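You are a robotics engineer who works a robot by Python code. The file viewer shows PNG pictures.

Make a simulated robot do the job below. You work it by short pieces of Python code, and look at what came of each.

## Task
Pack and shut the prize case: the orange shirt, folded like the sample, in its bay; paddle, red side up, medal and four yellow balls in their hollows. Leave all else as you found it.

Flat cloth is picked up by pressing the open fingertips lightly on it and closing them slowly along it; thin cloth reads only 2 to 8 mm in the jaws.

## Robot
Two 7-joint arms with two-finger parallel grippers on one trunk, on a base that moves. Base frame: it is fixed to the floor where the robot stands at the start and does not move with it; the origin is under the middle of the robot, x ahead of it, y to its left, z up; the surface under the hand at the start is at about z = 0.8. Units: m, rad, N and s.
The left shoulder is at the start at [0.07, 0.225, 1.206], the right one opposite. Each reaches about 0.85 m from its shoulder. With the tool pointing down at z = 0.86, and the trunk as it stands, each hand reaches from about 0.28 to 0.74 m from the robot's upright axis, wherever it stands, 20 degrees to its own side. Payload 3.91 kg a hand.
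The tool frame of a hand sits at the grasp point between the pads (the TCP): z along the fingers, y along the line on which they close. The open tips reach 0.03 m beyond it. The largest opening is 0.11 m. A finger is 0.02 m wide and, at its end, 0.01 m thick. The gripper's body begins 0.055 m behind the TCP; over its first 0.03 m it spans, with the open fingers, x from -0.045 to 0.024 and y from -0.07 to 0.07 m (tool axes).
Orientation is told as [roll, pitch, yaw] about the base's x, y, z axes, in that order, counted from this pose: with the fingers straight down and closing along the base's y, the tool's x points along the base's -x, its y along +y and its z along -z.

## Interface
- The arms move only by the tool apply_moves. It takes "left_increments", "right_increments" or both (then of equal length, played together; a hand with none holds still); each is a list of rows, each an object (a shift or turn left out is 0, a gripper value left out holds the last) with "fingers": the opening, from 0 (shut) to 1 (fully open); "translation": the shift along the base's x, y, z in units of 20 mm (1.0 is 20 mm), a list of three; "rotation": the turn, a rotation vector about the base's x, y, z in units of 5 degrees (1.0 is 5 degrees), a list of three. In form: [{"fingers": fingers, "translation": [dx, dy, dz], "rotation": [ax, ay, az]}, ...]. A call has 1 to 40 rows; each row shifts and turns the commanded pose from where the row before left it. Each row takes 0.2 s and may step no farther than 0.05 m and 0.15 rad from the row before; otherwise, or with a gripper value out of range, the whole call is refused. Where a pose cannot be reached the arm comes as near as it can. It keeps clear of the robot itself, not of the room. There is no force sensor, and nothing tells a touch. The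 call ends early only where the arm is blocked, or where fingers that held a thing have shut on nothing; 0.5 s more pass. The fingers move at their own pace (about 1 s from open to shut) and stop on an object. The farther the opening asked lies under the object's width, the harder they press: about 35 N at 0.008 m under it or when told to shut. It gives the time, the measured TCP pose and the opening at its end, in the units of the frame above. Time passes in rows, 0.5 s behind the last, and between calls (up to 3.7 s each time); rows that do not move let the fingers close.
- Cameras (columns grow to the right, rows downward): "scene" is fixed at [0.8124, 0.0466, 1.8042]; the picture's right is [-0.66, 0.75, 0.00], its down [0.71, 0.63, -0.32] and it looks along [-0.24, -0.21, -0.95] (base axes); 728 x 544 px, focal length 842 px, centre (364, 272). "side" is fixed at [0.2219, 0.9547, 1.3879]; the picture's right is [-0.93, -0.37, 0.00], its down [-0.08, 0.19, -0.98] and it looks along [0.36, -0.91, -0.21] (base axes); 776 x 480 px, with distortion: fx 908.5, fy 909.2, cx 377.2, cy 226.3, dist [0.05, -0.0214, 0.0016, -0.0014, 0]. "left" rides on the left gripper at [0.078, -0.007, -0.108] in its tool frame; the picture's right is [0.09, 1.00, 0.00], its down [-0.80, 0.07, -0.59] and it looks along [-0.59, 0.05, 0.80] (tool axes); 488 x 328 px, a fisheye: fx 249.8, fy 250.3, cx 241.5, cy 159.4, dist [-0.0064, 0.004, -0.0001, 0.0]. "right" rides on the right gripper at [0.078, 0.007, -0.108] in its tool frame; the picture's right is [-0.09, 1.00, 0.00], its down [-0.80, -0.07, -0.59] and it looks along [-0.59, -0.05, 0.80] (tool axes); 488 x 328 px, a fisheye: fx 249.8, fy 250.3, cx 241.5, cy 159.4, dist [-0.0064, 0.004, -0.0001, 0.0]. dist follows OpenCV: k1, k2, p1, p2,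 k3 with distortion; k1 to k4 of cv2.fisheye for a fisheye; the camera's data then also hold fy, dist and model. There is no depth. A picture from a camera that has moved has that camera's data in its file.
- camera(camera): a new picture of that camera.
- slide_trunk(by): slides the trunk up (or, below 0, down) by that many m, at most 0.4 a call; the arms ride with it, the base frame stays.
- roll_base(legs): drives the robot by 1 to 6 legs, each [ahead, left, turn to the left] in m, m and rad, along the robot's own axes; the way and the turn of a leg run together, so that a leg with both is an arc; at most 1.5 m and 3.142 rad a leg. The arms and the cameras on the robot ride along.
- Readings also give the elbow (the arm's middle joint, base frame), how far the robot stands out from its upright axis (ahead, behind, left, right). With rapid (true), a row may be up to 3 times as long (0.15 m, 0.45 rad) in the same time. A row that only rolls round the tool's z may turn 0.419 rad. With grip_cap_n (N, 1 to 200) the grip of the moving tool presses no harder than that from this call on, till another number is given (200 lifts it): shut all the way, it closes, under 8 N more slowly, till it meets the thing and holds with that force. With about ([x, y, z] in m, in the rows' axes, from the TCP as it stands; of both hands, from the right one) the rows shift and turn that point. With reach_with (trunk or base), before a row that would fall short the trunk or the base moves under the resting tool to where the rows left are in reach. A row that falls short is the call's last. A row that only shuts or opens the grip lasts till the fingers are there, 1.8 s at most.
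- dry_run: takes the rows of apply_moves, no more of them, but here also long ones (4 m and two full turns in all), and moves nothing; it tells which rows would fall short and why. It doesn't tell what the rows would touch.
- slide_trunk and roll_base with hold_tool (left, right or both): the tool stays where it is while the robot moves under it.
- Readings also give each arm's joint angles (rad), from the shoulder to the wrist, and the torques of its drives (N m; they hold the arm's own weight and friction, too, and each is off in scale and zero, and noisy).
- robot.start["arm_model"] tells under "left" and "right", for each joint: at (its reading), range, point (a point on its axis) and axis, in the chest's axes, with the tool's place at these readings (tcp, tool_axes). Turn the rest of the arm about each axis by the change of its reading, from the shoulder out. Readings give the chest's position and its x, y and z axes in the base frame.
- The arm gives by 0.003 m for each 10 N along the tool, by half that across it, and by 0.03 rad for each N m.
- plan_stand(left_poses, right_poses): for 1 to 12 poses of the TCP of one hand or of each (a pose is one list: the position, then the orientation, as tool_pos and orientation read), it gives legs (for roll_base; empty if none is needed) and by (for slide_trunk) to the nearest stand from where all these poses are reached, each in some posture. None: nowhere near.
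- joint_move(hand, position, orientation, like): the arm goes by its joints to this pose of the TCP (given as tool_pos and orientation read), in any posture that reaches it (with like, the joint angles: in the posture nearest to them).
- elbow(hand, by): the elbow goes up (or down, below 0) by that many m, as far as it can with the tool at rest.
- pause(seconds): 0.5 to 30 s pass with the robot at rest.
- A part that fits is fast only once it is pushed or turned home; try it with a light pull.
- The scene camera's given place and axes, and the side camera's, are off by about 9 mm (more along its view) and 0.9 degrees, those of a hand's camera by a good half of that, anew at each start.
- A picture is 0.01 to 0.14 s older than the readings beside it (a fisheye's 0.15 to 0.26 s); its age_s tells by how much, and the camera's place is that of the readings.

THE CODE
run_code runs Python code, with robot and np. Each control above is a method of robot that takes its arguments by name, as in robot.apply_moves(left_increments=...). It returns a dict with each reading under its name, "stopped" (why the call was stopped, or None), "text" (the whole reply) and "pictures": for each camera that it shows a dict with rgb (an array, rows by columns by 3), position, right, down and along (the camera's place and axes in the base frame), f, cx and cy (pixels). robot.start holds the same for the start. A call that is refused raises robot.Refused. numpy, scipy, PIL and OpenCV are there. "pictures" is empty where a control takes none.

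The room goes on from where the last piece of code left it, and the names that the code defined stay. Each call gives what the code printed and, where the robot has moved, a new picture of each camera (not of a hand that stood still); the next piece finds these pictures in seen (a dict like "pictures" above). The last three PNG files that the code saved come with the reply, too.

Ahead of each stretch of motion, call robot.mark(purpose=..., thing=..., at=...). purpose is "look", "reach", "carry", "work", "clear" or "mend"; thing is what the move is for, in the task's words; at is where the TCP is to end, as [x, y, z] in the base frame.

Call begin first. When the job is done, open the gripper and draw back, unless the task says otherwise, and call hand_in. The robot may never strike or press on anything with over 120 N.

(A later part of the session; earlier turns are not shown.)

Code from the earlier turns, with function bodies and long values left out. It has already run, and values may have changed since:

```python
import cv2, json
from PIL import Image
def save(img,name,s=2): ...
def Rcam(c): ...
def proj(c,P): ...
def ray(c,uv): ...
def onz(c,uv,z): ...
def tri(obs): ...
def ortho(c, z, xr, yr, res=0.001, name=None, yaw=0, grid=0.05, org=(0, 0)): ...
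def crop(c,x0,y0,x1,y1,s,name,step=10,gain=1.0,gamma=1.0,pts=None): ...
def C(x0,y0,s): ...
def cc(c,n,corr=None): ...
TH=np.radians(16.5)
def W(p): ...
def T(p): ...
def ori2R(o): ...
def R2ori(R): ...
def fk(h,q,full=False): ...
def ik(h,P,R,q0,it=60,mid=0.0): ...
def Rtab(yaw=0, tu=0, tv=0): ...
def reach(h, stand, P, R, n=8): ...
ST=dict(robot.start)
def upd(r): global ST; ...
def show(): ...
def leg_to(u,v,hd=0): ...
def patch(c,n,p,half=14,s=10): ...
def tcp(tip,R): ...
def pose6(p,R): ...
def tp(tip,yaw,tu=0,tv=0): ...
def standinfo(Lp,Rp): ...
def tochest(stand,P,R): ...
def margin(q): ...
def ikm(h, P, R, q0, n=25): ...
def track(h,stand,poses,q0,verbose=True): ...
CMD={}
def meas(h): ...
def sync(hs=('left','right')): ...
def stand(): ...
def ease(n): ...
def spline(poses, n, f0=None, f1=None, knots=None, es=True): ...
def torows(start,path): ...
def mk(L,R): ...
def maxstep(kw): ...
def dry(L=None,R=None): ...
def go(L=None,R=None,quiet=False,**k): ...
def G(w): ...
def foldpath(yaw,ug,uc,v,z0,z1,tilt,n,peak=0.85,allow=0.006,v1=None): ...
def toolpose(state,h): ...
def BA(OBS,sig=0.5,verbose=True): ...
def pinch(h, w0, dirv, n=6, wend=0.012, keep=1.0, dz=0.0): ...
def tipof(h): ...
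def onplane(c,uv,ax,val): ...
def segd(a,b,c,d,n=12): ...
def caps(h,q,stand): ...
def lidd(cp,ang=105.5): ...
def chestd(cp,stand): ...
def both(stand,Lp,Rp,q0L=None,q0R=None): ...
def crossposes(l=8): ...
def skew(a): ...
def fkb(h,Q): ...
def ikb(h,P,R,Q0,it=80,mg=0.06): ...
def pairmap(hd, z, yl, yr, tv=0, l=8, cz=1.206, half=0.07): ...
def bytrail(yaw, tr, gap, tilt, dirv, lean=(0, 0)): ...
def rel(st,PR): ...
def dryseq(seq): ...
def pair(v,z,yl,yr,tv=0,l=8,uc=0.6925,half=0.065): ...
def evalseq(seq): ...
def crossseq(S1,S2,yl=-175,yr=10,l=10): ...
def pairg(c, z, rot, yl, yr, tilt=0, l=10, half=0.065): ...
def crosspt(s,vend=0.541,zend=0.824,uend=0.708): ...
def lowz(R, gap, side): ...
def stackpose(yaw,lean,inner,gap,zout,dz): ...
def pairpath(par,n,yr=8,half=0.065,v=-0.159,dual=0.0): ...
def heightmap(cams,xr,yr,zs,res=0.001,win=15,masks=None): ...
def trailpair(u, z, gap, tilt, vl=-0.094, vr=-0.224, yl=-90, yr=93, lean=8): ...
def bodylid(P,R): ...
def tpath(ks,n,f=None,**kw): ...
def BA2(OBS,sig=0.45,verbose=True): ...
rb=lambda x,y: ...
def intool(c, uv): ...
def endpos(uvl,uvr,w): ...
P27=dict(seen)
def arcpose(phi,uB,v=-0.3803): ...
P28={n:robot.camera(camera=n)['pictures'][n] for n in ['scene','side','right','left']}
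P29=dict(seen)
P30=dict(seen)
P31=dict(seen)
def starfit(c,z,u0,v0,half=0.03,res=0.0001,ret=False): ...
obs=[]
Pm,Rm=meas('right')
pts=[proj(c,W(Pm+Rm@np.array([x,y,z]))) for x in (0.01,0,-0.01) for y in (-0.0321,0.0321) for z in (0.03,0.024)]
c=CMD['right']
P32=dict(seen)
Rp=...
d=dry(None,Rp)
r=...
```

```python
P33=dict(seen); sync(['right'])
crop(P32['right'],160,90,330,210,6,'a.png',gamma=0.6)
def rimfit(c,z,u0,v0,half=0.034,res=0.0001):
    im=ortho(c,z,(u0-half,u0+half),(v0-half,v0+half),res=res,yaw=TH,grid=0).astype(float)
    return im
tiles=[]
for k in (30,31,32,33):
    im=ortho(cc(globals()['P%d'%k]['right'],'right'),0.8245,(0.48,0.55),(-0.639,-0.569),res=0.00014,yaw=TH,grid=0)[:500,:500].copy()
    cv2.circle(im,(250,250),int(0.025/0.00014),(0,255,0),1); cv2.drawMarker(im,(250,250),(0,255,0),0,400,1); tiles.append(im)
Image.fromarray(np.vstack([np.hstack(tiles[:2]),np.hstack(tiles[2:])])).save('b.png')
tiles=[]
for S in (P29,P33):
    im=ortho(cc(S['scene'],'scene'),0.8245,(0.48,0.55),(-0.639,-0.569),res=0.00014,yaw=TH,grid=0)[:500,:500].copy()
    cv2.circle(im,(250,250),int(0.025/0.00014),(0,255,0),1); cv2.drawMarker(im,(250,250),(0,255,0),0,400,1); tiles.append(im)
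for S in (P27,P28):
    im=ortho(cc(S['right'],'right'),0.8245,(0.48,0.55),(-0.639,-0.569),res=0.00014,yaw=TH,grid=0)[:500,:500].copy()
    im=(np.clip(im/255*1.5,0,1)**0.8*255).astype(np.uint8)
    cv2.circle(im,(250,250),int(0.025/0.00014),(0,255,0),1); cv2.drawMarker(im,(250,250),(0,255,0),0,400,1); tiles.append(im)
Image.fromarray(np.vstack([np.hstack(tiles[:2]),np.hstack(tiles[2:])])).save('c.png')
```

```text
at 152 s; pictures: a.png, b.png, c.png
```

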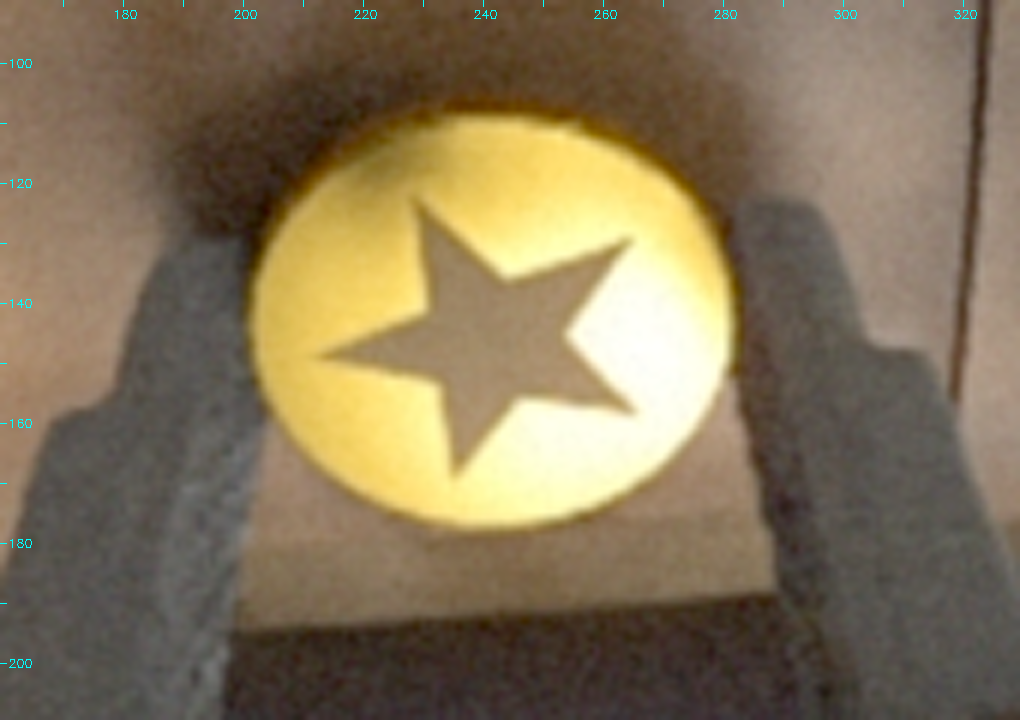

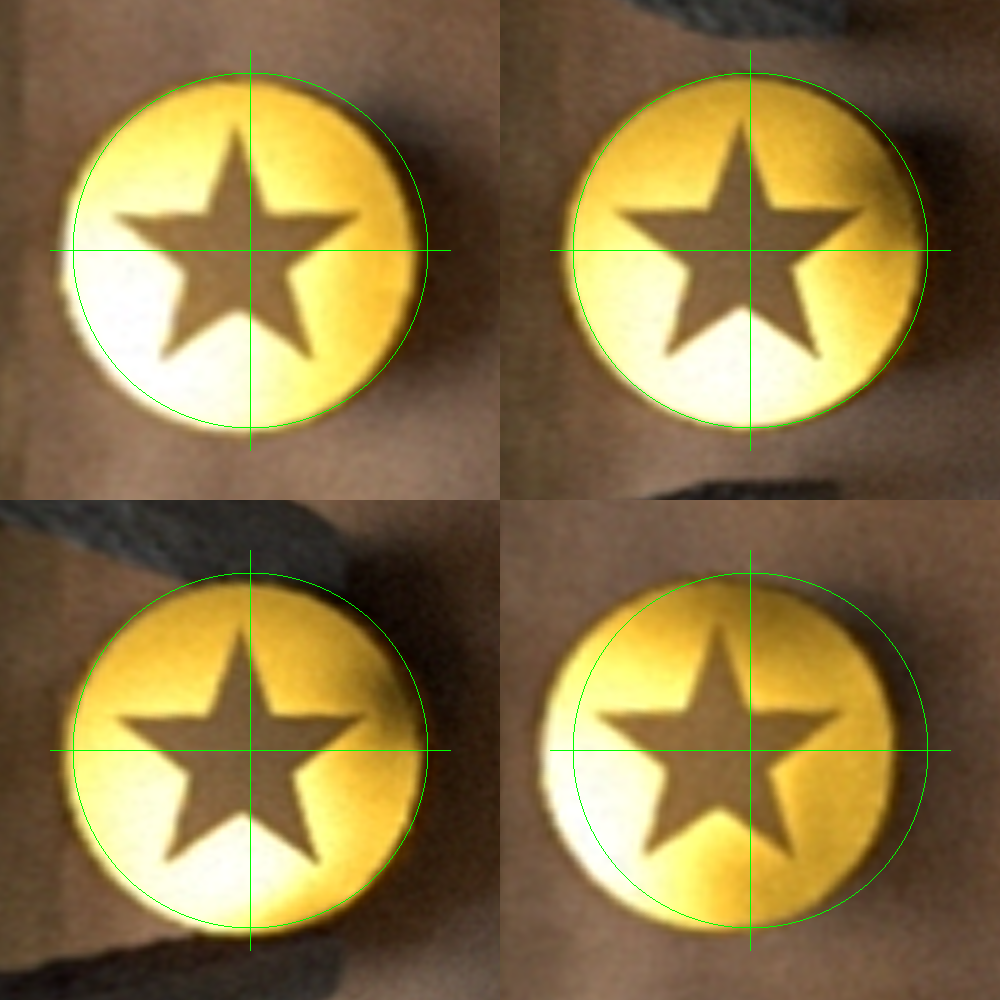

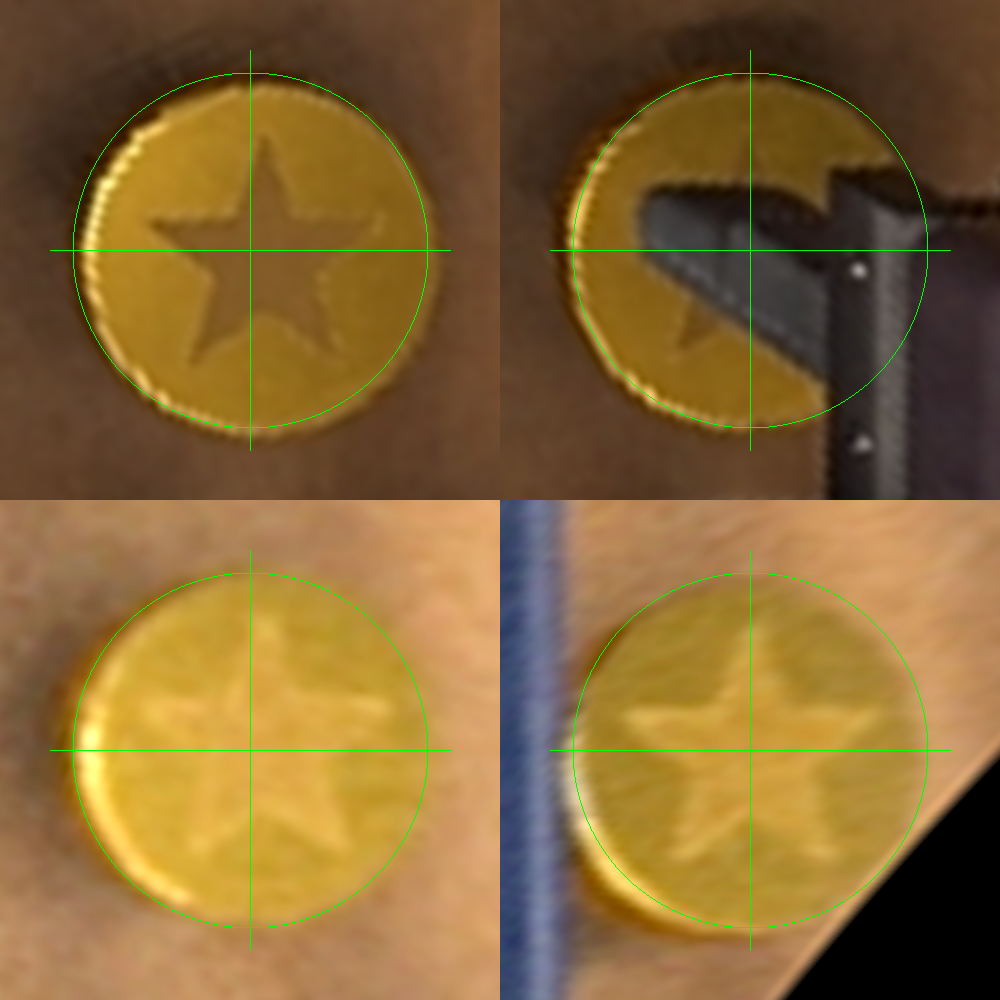

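```python
print(r['text'])
r2=robot.camera(camera='right'); print(r2['text'])
crop(r2['pictures']['right'],150,110,340,230,6,'a.png',gamma=0.55)
crop(P33['side'],390,300,480,400,9,'b.png',gamma=0.6)
```

```text
time: 152.0
left_tool_pos: [0.4847, 0.1247, 1.0751]
left_orientation: [0.002, -0.068, -1.279]
left_finger_gap: 0.016
left_joint angles: [2.185, 0.798, -2.18, 2.173, -1.147, 0.276, 1.319]
left_joint torques: [12.48, -2.53, 6.11, -2.52, -0.14, 0.27, 0.02]
left_elbow: [0.277, 0.333, 1.428]
right_tool_pos: [0.6523, -0.4079, 0.9081]
right_orientation: [0.002, 0.0, 1.855]
right_finger_gap: 0.0372
right_joint angles: [1.532, 1.26, -1.986, 1.759, -1.127, -0.094, 0.48]
right_joint torques: [10.76, -0.58, 7.54, -0.06, 0.02, 0.01, 0.01]
right_elbow: [0.462, -0.585, 1.298]
right joints allow a turn about the tool's z of: [2.443, -3.491]
trunk travel left (down, up): [-0.805, 0.135]
robot x, y, heading: [0.1493, -0.1495, 0.28]
stands out: [0.47, 0.26, 0.5, 0.58]
chest position: [0.1538, -0.1495, 1.3099]
chest axes: [[0.9603, 0.2791, -0.0034], [-0.2791, 0.9603, 0.0004], [0.0034, 0.0005, 1.0]]
stopped in row 5 (right hand): the held thing left the tool; the commanded pose is now the measured one
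taken
at 152 s; pictures: a.png, b.png
```

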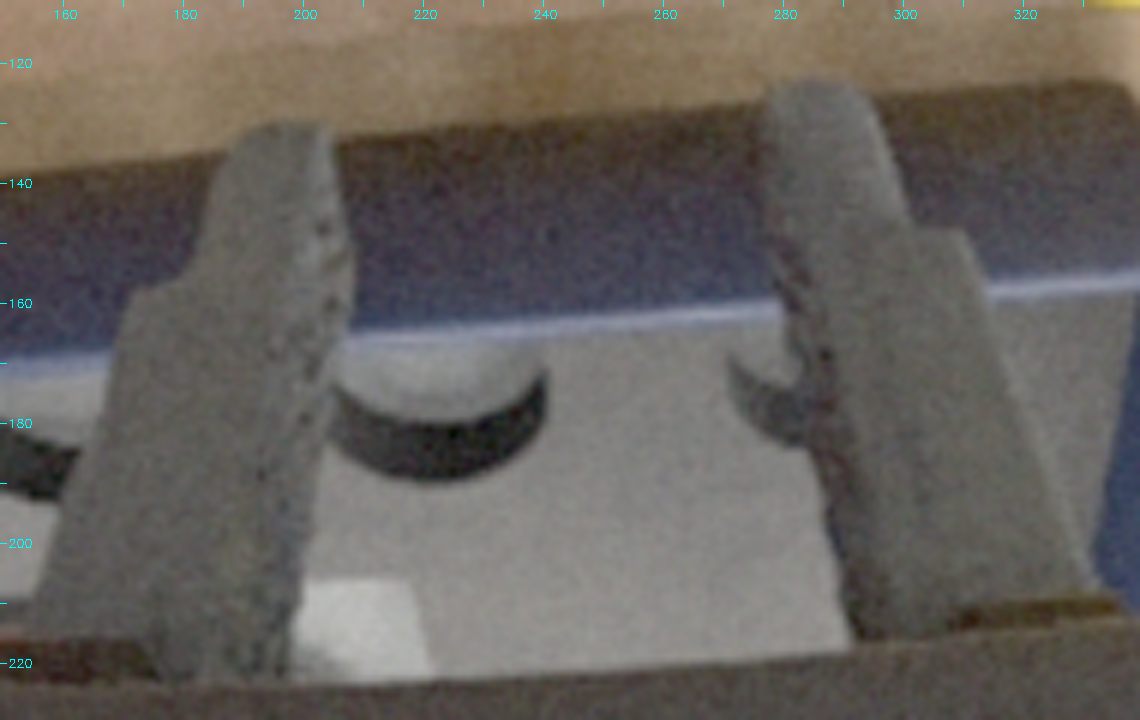

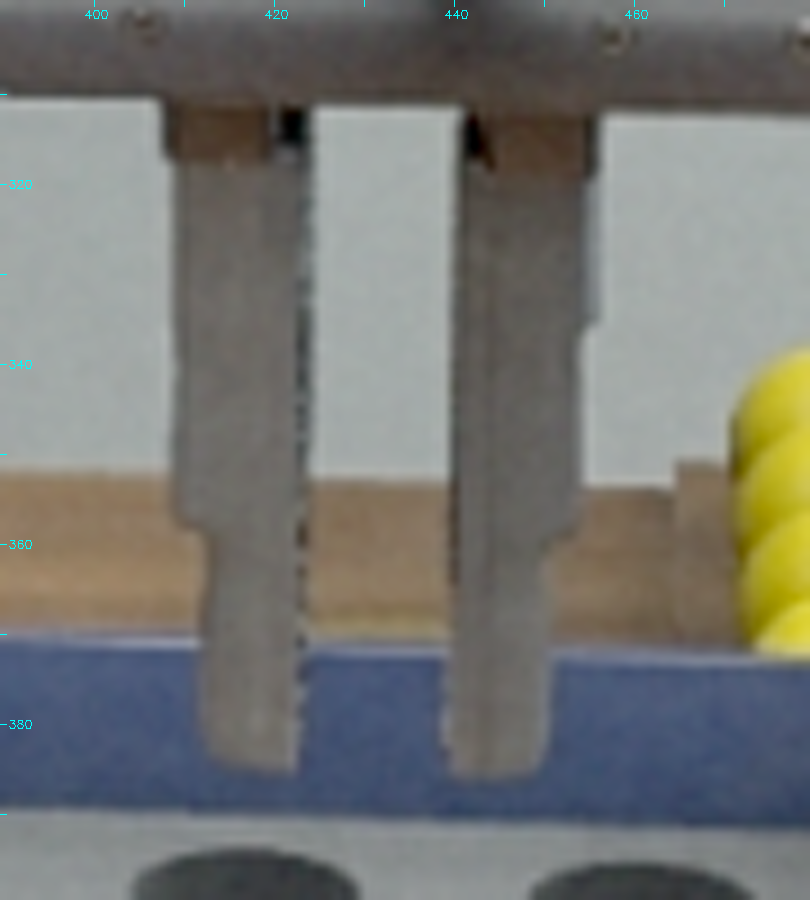

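```python
c=cc(P33['right'],'right'); print(P33['right'].get('age_s'), r2['pictures']['right'].get('age_s'))
Pm,Rm=meas('right')
for g in (0.0372,0.040,0.0435):
    print(g,[np.round(proj(c,W(Pm+Rm@np.array([-0.01,y,0.03]))),1) for y in (-g/2,g/2)])
p,a=starfit(c,0.8245,0.5145,-0.600); print(np.round(p*1000,2),a)
for z in (0.820,0.8245,0.829):
    print(z,np.round(starfit(c,z,0.5145,-0.600)[0]*1000,2), np.round(starfit(cc(P30['right'],'right'),z,0.5145,-0.602)[0]*1000,2))
```

```text
0.182 0.182
0.0372 [array([214.4, 154. ]), array([271.1, 149.8])]
0.04 [array([212.3, 154.2]), array([273.2, 149.6])]
0.0435 [array([209.7, 154.4]), array([275.9, 149.5])]
[ 517.87 -601.21  824.5 ] 0.022384369546627845
0.82 [ 517.89 -599.84  820.  ] [ 514.6  -600.26  820.  ]
0.8245 [ 517.87 -601.21  824.5 ] [ 514.46 -602.36  824.5 ]
0.829 [ 517.86 -602.51  829.  ] [ 514.31 -604.47  829.  ]
at 152 s; pictures: none, as the robot has not moved
```

```python
robot.mark(purpose='mend',thing='medal',at=W([0.5143,-0.6003,0.8448]).tolist())
Rp=spline([CMD['right'],tp((0.5138,-0.598,0.852),90),tp((0.5143,-0.6003,0.835),90),tp((0.5143,-0.6003,0.815),90)],9,f1=G(0.064))
r=go(None,Rp,grip_cap_n=200); print(r['stopped'])
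g=ST['right_finger_gap']
```

```text
right at [ 0.5143 -0.6004  0.8447] err mm [-0.  -0.1 -0.3] deg [ 0.1  0.2 -0.3] gap 0.0644 q [1.386, 1.183, -2.018, 1.574, -0.951, -0.072, 0.384] tq [12.33, 1.42, 6.74, -0.37, -0.11, 0.08, 0.02]
None
at 154 s; pictures: scene, right, side
```

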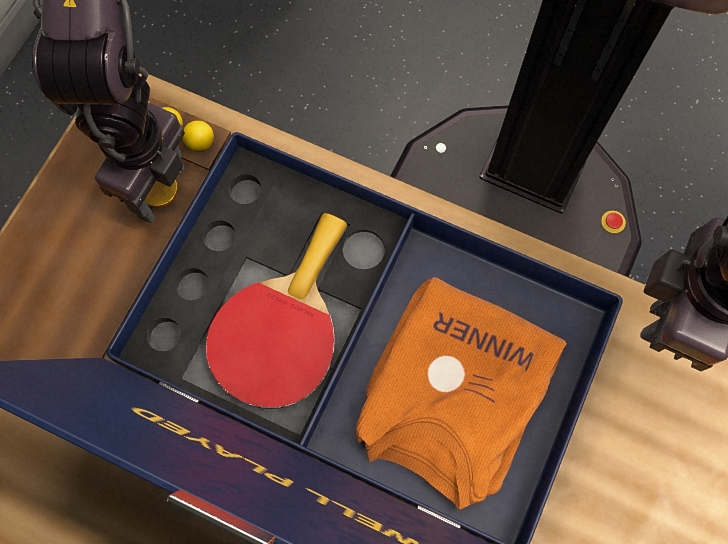

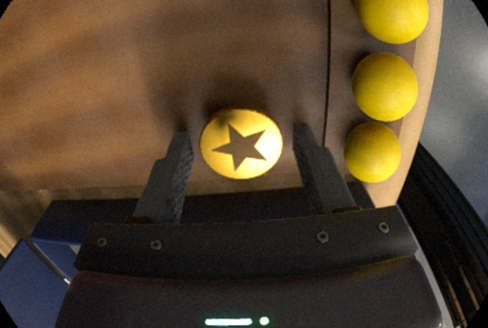

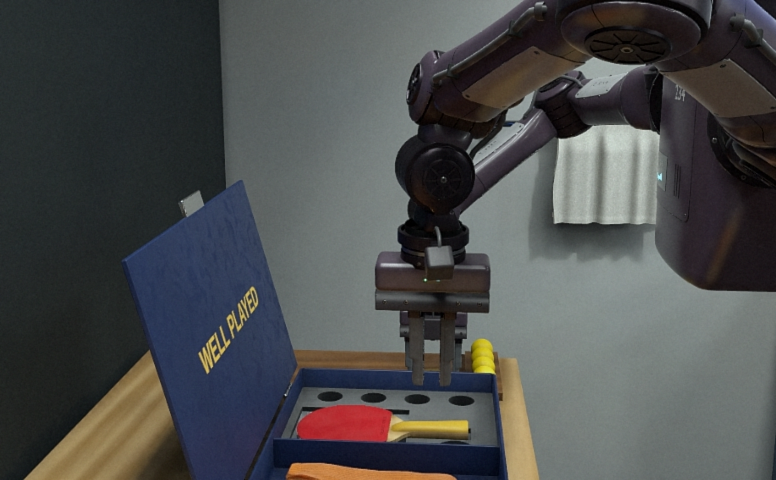

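```python
P34=dict(seen)
c=CMD['right']
r=go(None,[(c[0],c[1],0.0)]); print(r['stopped'])
P35={'right':robot.camera(camera='right')['pictures']['right']}
if not r['stopped'] and 0.045<ST['right_finger_gap']<0.052:
    robot.mark(purpose='carry',thing='medal',at=W([0.4758,-0.3333,0.8525]).tolist())
    r=go(None,spline([CMD['right'],tp((0.5143,-0.6003,0.837),90)],4)); print(r['stopped'])
```

```text
right at [ 0.5142 -0.6009  0.8447] err mm [-0.1 -0.6 -0.3] deg [-0.1  0.1 -0.1] gap 0.0485 q [1.386, 1.183, -2.018, 1.576, -0.953, -0.077, 0.382] tq [10.89, 1.69, 6.68, -0.13, -0.12, 0.02, 0.09]
None
right at [ 0.515  -0.6007  0.8668] err mm [ 0.7 -0.4 -0.2] deg [-0.2  0.1 -0.1] gap 0.0485 q [1.428, 1.218, -1.993, 1.621, -1.016, -0.08, 0.387] tq [12.34, 1.44, 7.54, 0.28, -0.1, 0.06, 0.12]
None
at 157 s; pictures: scene, right, side
```

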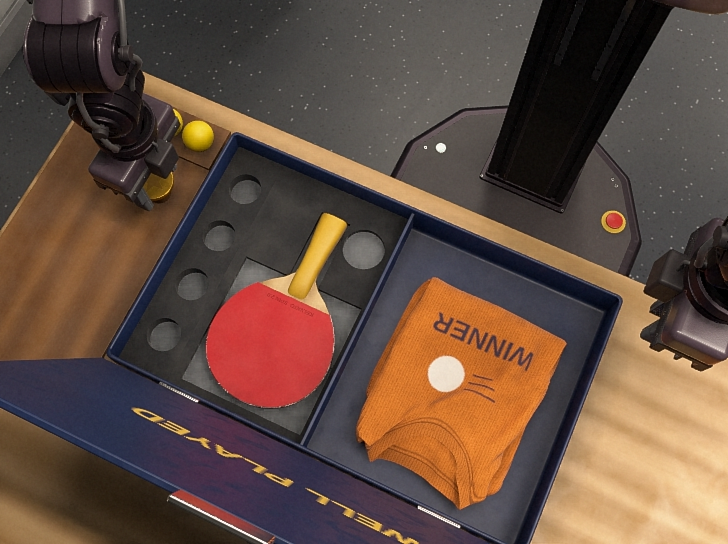

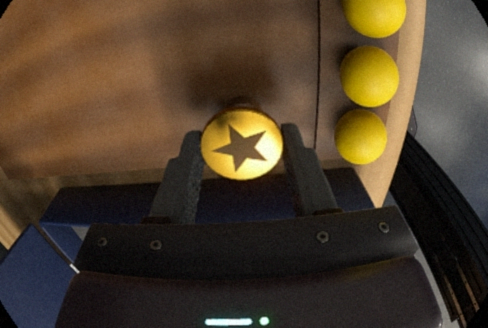

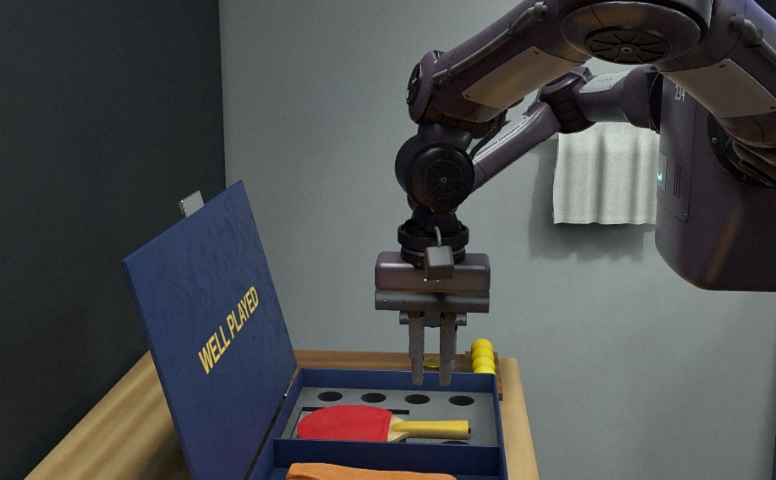

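```python
P36=dict(seen)
ims=[crop(S['right'],185,85,300,200,4.5,None,gamma=0.6) for S in (P34,P35,P36,P32)]
Image.fromarray(np.vstack([np.hstack(ims[:2]),np.hstack(ims[2:])])).save('a.png')
crop(P36['side'],390,320,480,400,9,'b.png',gamma=0.6)
crop(P36['scene'],120,150,200,230,10,'c.png',gamma=0.6)
```

```text
at 157 s; pictures: a.png, b.png, c.png
```

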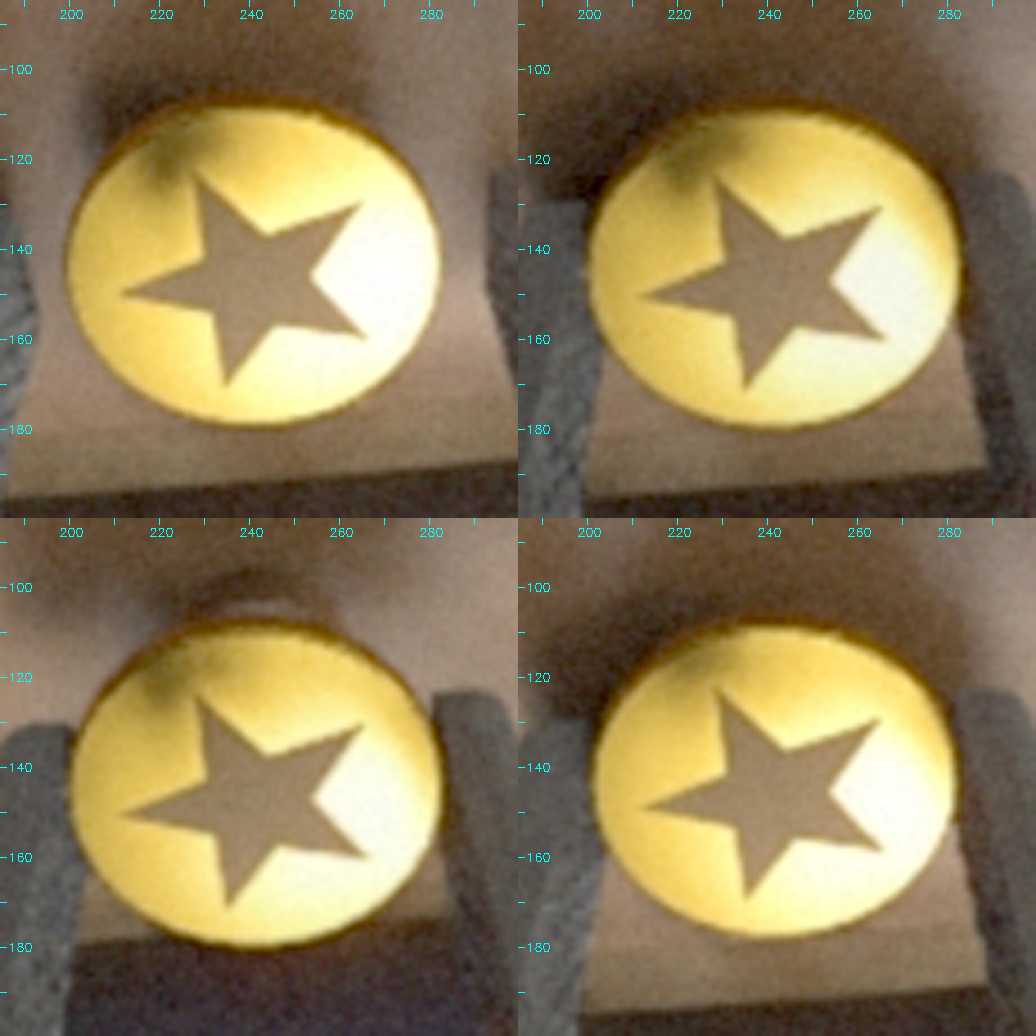

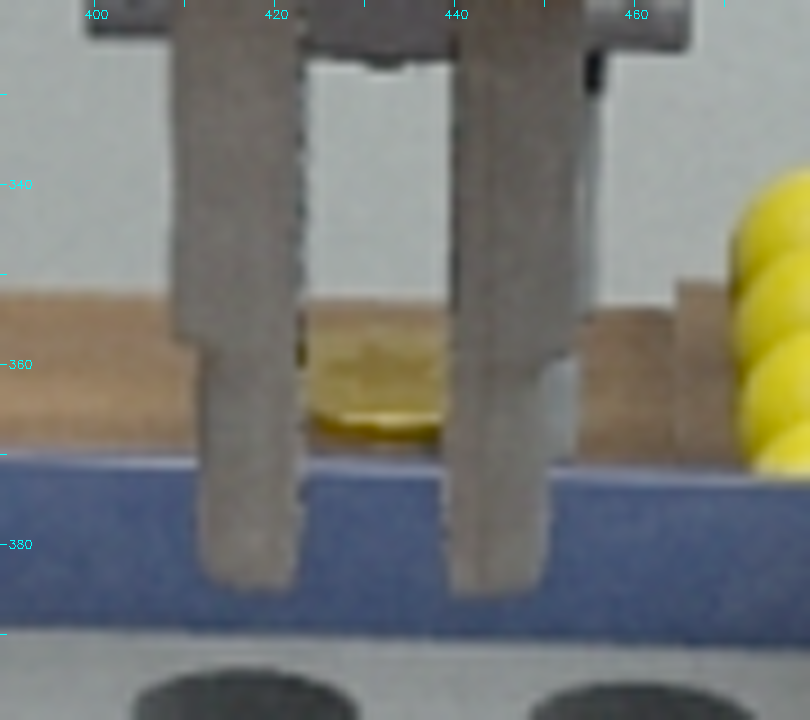

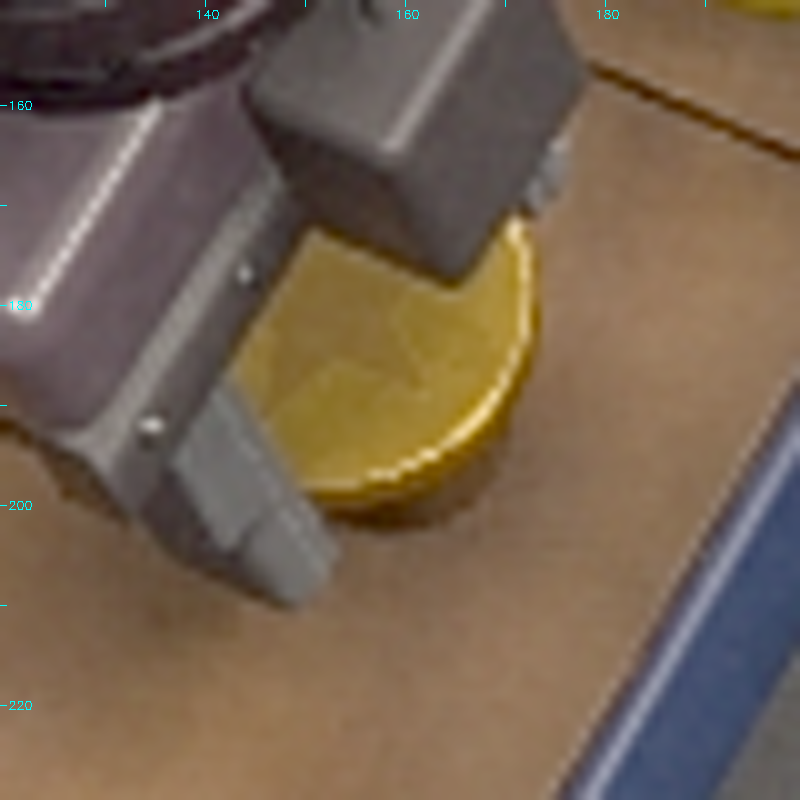

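```python
Rp=spline([CMD['right'],tp((0.513,-0.594,0.862),90),tp((0.507,-0.555,0.88),90),tp((0.485,-0.40,0.878),90),tp((0.4765,-0.340,0.862),90),tp((0.4755,-0.3335,0.843),90)],19)
d=dry(None,Rp); print(maxstep(mk(None,Rp)))
if 'every row' in d['text']:
    r=go(None,Rp); print(r['stopped'])
```

```text
every row is in reach
{'right_increments': (np.float64(0.021), np.float64(0.0), 19)}
right at [ 0.4759 -0.3339  0.8725] err mm [ 0.4 -0.4 -0.5] deg [-0.  -0.2 -0.1] gap 0.0485 q [1.367, 0.686, -1.936, 1.899, -1.143, -0.311, 1.173] tq [13.6, -0.15, 7.21, 2.11, 0.05, -0.07, 0.04]
None
at 162 s; pictures: scene, right, side
```

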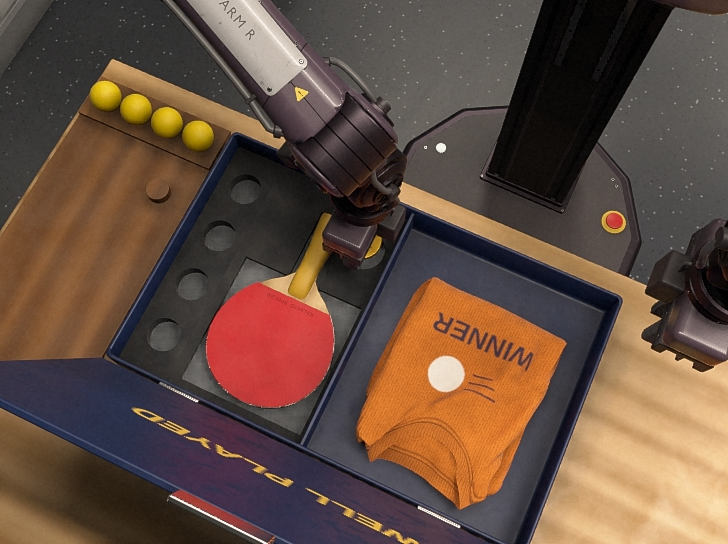

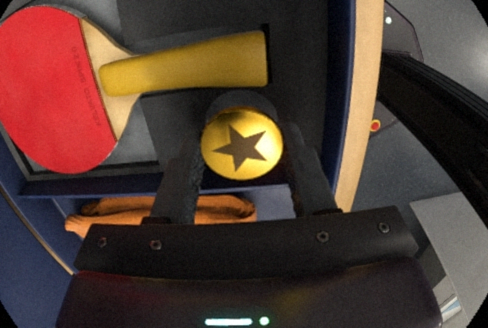

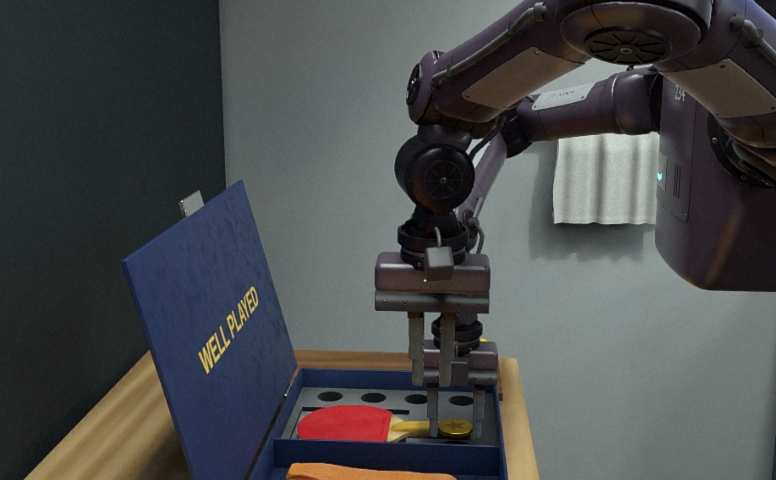

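```python
P37=dict(seen)
ims=[robot.camera(camera='right')['pictures']['right'] for i in range(6)]
avg=dict(P37['right']); avg['rgb']=np.mean([i['rgb'].astype(float) for i in ims]+[P37['right']['rgb']],0).round().astype(np.uint8)
print([float(np.abs(i['rgb'].astype(float)-P37['right']['rgb']).mean()) for i in ims])
P37['right']=avg
c=cc(avg,'right')
im=ortho(c,0.8215,(0.436,0.516),(-0.373,-0.293),res=0.0001,yaw=TH,grid=0)[:800,:800]
im=(np.clip(im/255*3,0,1)**0.7*255).astype(np.uint8).copy()
cv2.circle(im,(400,400),260,(0,255,0),1); cv2.circle(im,(400,400),2,(0,255,0),1); Image.fromarray(im).save('a.png')
zt=meas('right')[0][2]-0.03+0.0098
im=ortho(c,zt,(0.436,0.516),(-0.373,-0.293),res=0.0001,yaw=TH,grid=0)[:800,:800].copy()
cv2.circle(im,(400,400),250,(0,255,0),1); cv2.drawMarker(im,(400,400),(0,255,0),0,500,1); Image.fromarray(im).save('b.png')
crop(avg,0,0,400,230,3,'c.png',gain=1.5,gamma=0.6)
```

```text
[2.941360955617753, 4.391426762628282, 2.881732723577236, 4.612752815540451, 3.2193185225909637, 5.232492419698787]
at 162 s; pictures: a.png, b.png, c.png
```

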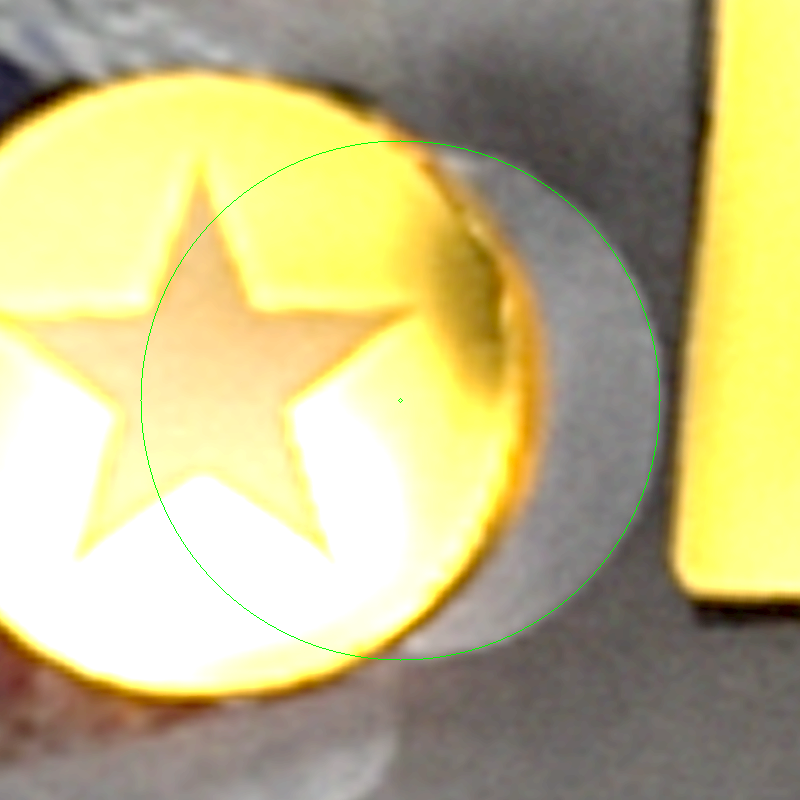

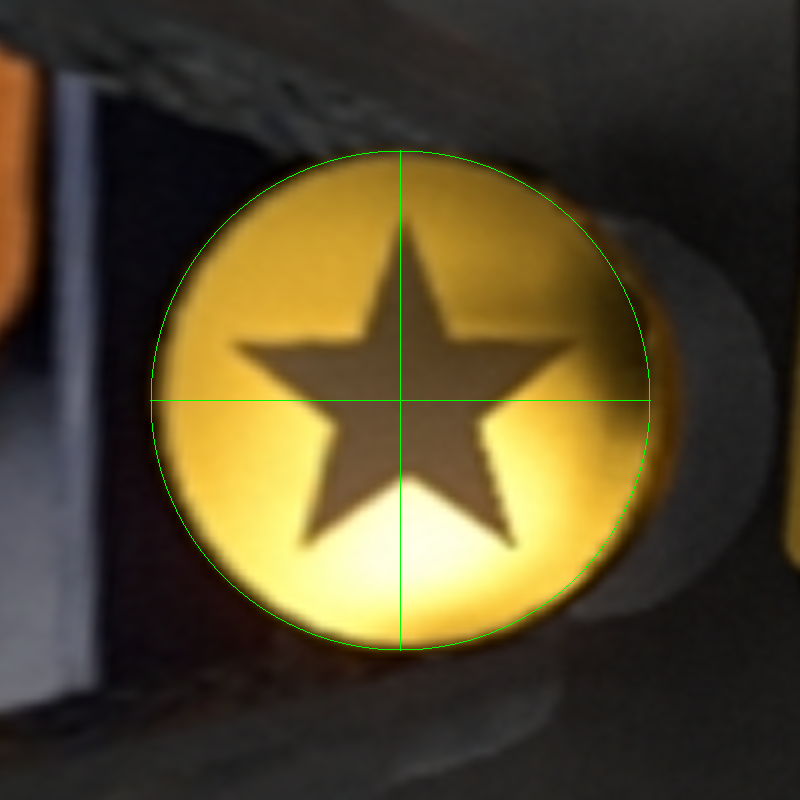

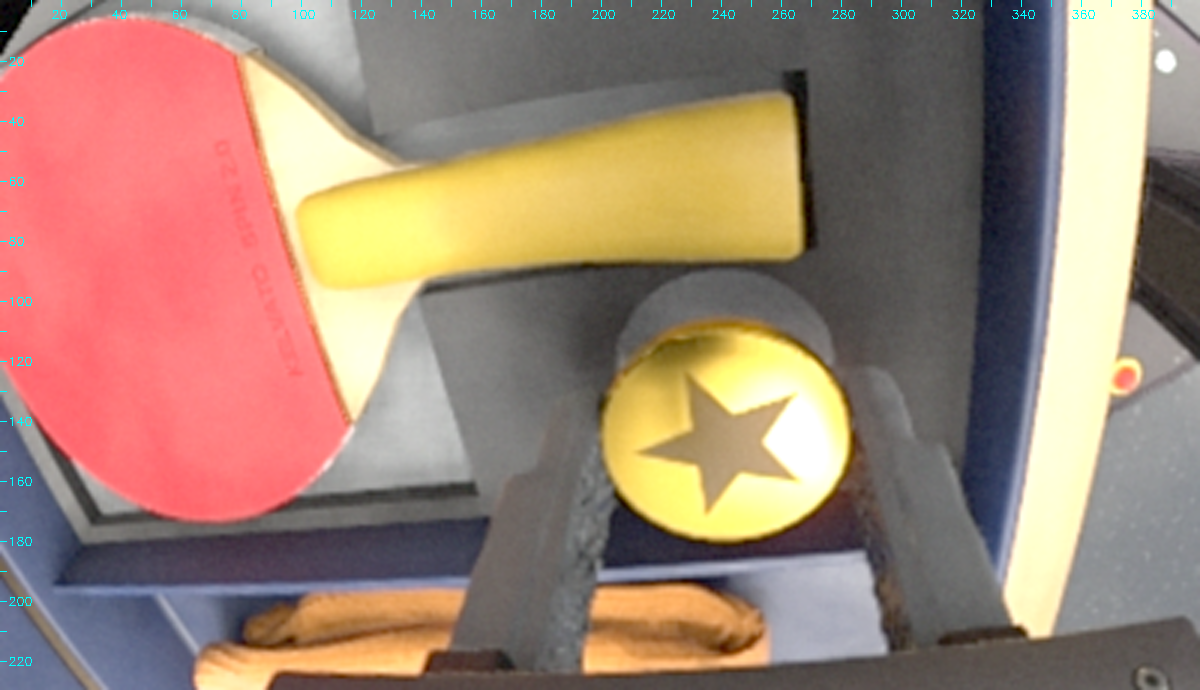

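```python
r=go(None,spline([CMD['right'],tp((0.4754,-0.3333,0.8222),90)],5)); print(r['stopped'])
ims=[robot.camera(camera='right')['pictures']['right'] for i in range(5)]
avg=dict(ims[0]); avg['rgb']=np.mean([i['rgb'].astype(float) for i in ims],0).round().astype(np.uint8)
P38={'right':avg}
c=cc(avg,'right')
im=ortho(c,0.8215,(0.436,0.516),(-0.373,-0.293),res=0.0001,yaw=TH,grid=0)[:800,:800]
im=(np.clip(im/255*3,0,1)**0.7*255).astype(np.uint8).copy()
cv2.circle(im,(400,400),260,(0,255,0),1); cv2.circle(im,(400,400),2,(0,255,0),1); Image.fromarray(im).save('a.png')
zt=meas('right')[0][2]-0.03+0.0098
im=ortho(c,zt,(0.436,0.516),(-0.373,-0.293),res=0.0001,yaw=TH,grid=0)[:800,:800].copy()
cv2.circle(im,(400,400),250,(0,255,0),1); cv2.drawMarker(im,(400,400),(0,255,0),0,500,1); Image.fromarray(im).save('b.png')
```

```text
right at [ 0.4759 -0.3339  0.8531] err mm [ 0.5 -0.6  0.9] deg [ 0.   0.  -0.1] gap 0.0485 q [1.326, 0.668, -1.95, 1.85, -1.101, -0.33, 1.136] tq [12.2, -0.08, 6.57, 1.31, 0.15, -0.25, 0.03]
None
at 163 s; pictures: scene, right, side, a.png, b.png
```

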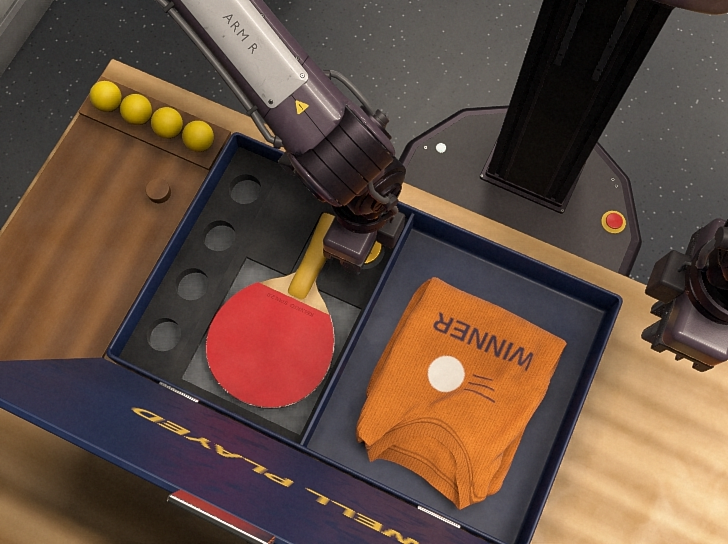

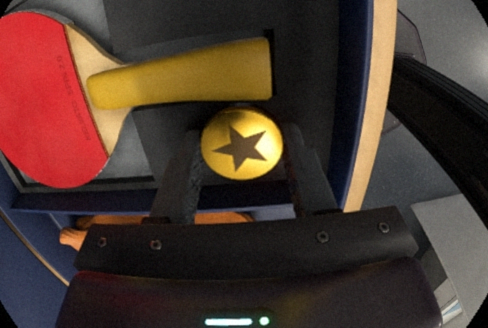

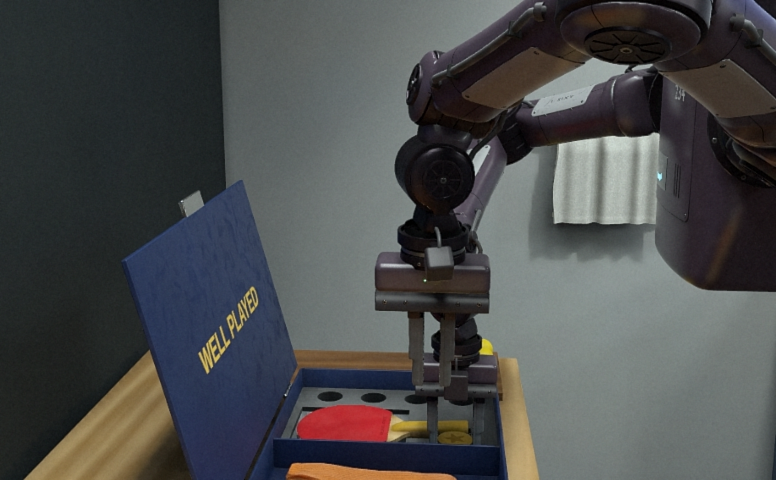

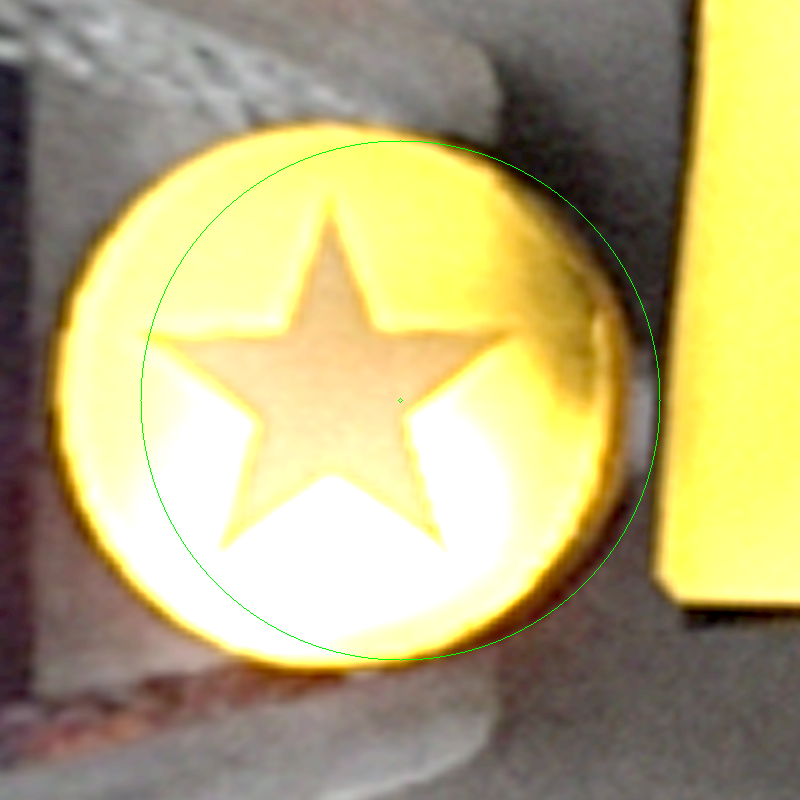

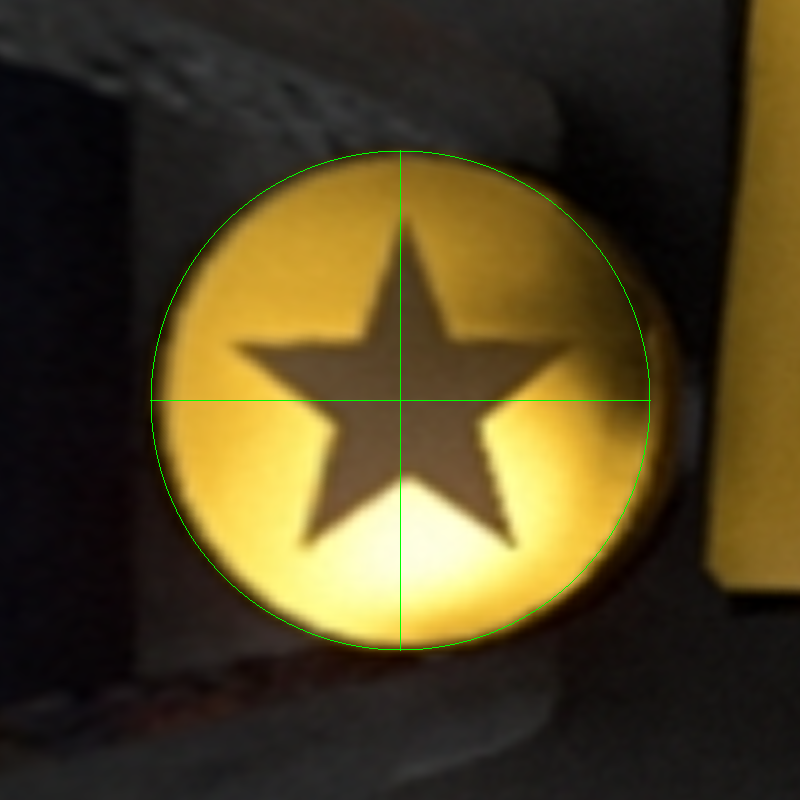

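```python
robot.mark(purpose='clear',thing='medal',at=W([0.4754,-0.3333,0.8522]).tolist())
c=CMD['right']
r=go(None,[(c[0],c[1],G(0.056))]); print(r['stopped'])
ims=[robot.camera(camera='right')['pictures']['right'] for i in range(5)]
avg=dict(ims[0]); avg['rgb']=np.mean([i['rgb'].astype(float) for i in ims],0).round().astype(np.uint8)
P39={'right':avg}
c=cc(avg,'right')
im=ortho(c,0.8215,(0.436,0.516),(-0.373,-0.293),res=0.0001,yaw=TH,grid=0)[:800,:800]
im=(np.clip(im/255*1.5,0,1)**0.7*255).astype(np.uint8).copy()
cv2.circle(im,(400,400),260,(0,255,0),1); cv2.circle(im,(400,400),2,(0,255,0),1); Image.fromarray(im).save('a.png')
```

```text
right at [ 0.4774 -0.3338  0.8531] err mm [ 2.  -0.5  0.9] deg [-0.  -0.1 -0.1] gap 0.056 q [1.326, 0.668, -1.95, 1.847, -1.101, -0.328, 1.134] tq [11.31, -0.17, 4.82, 2.55, -0.29, 0.41, 0.0]
None
at 164 s; pictures: scene, right, side, a.png
```

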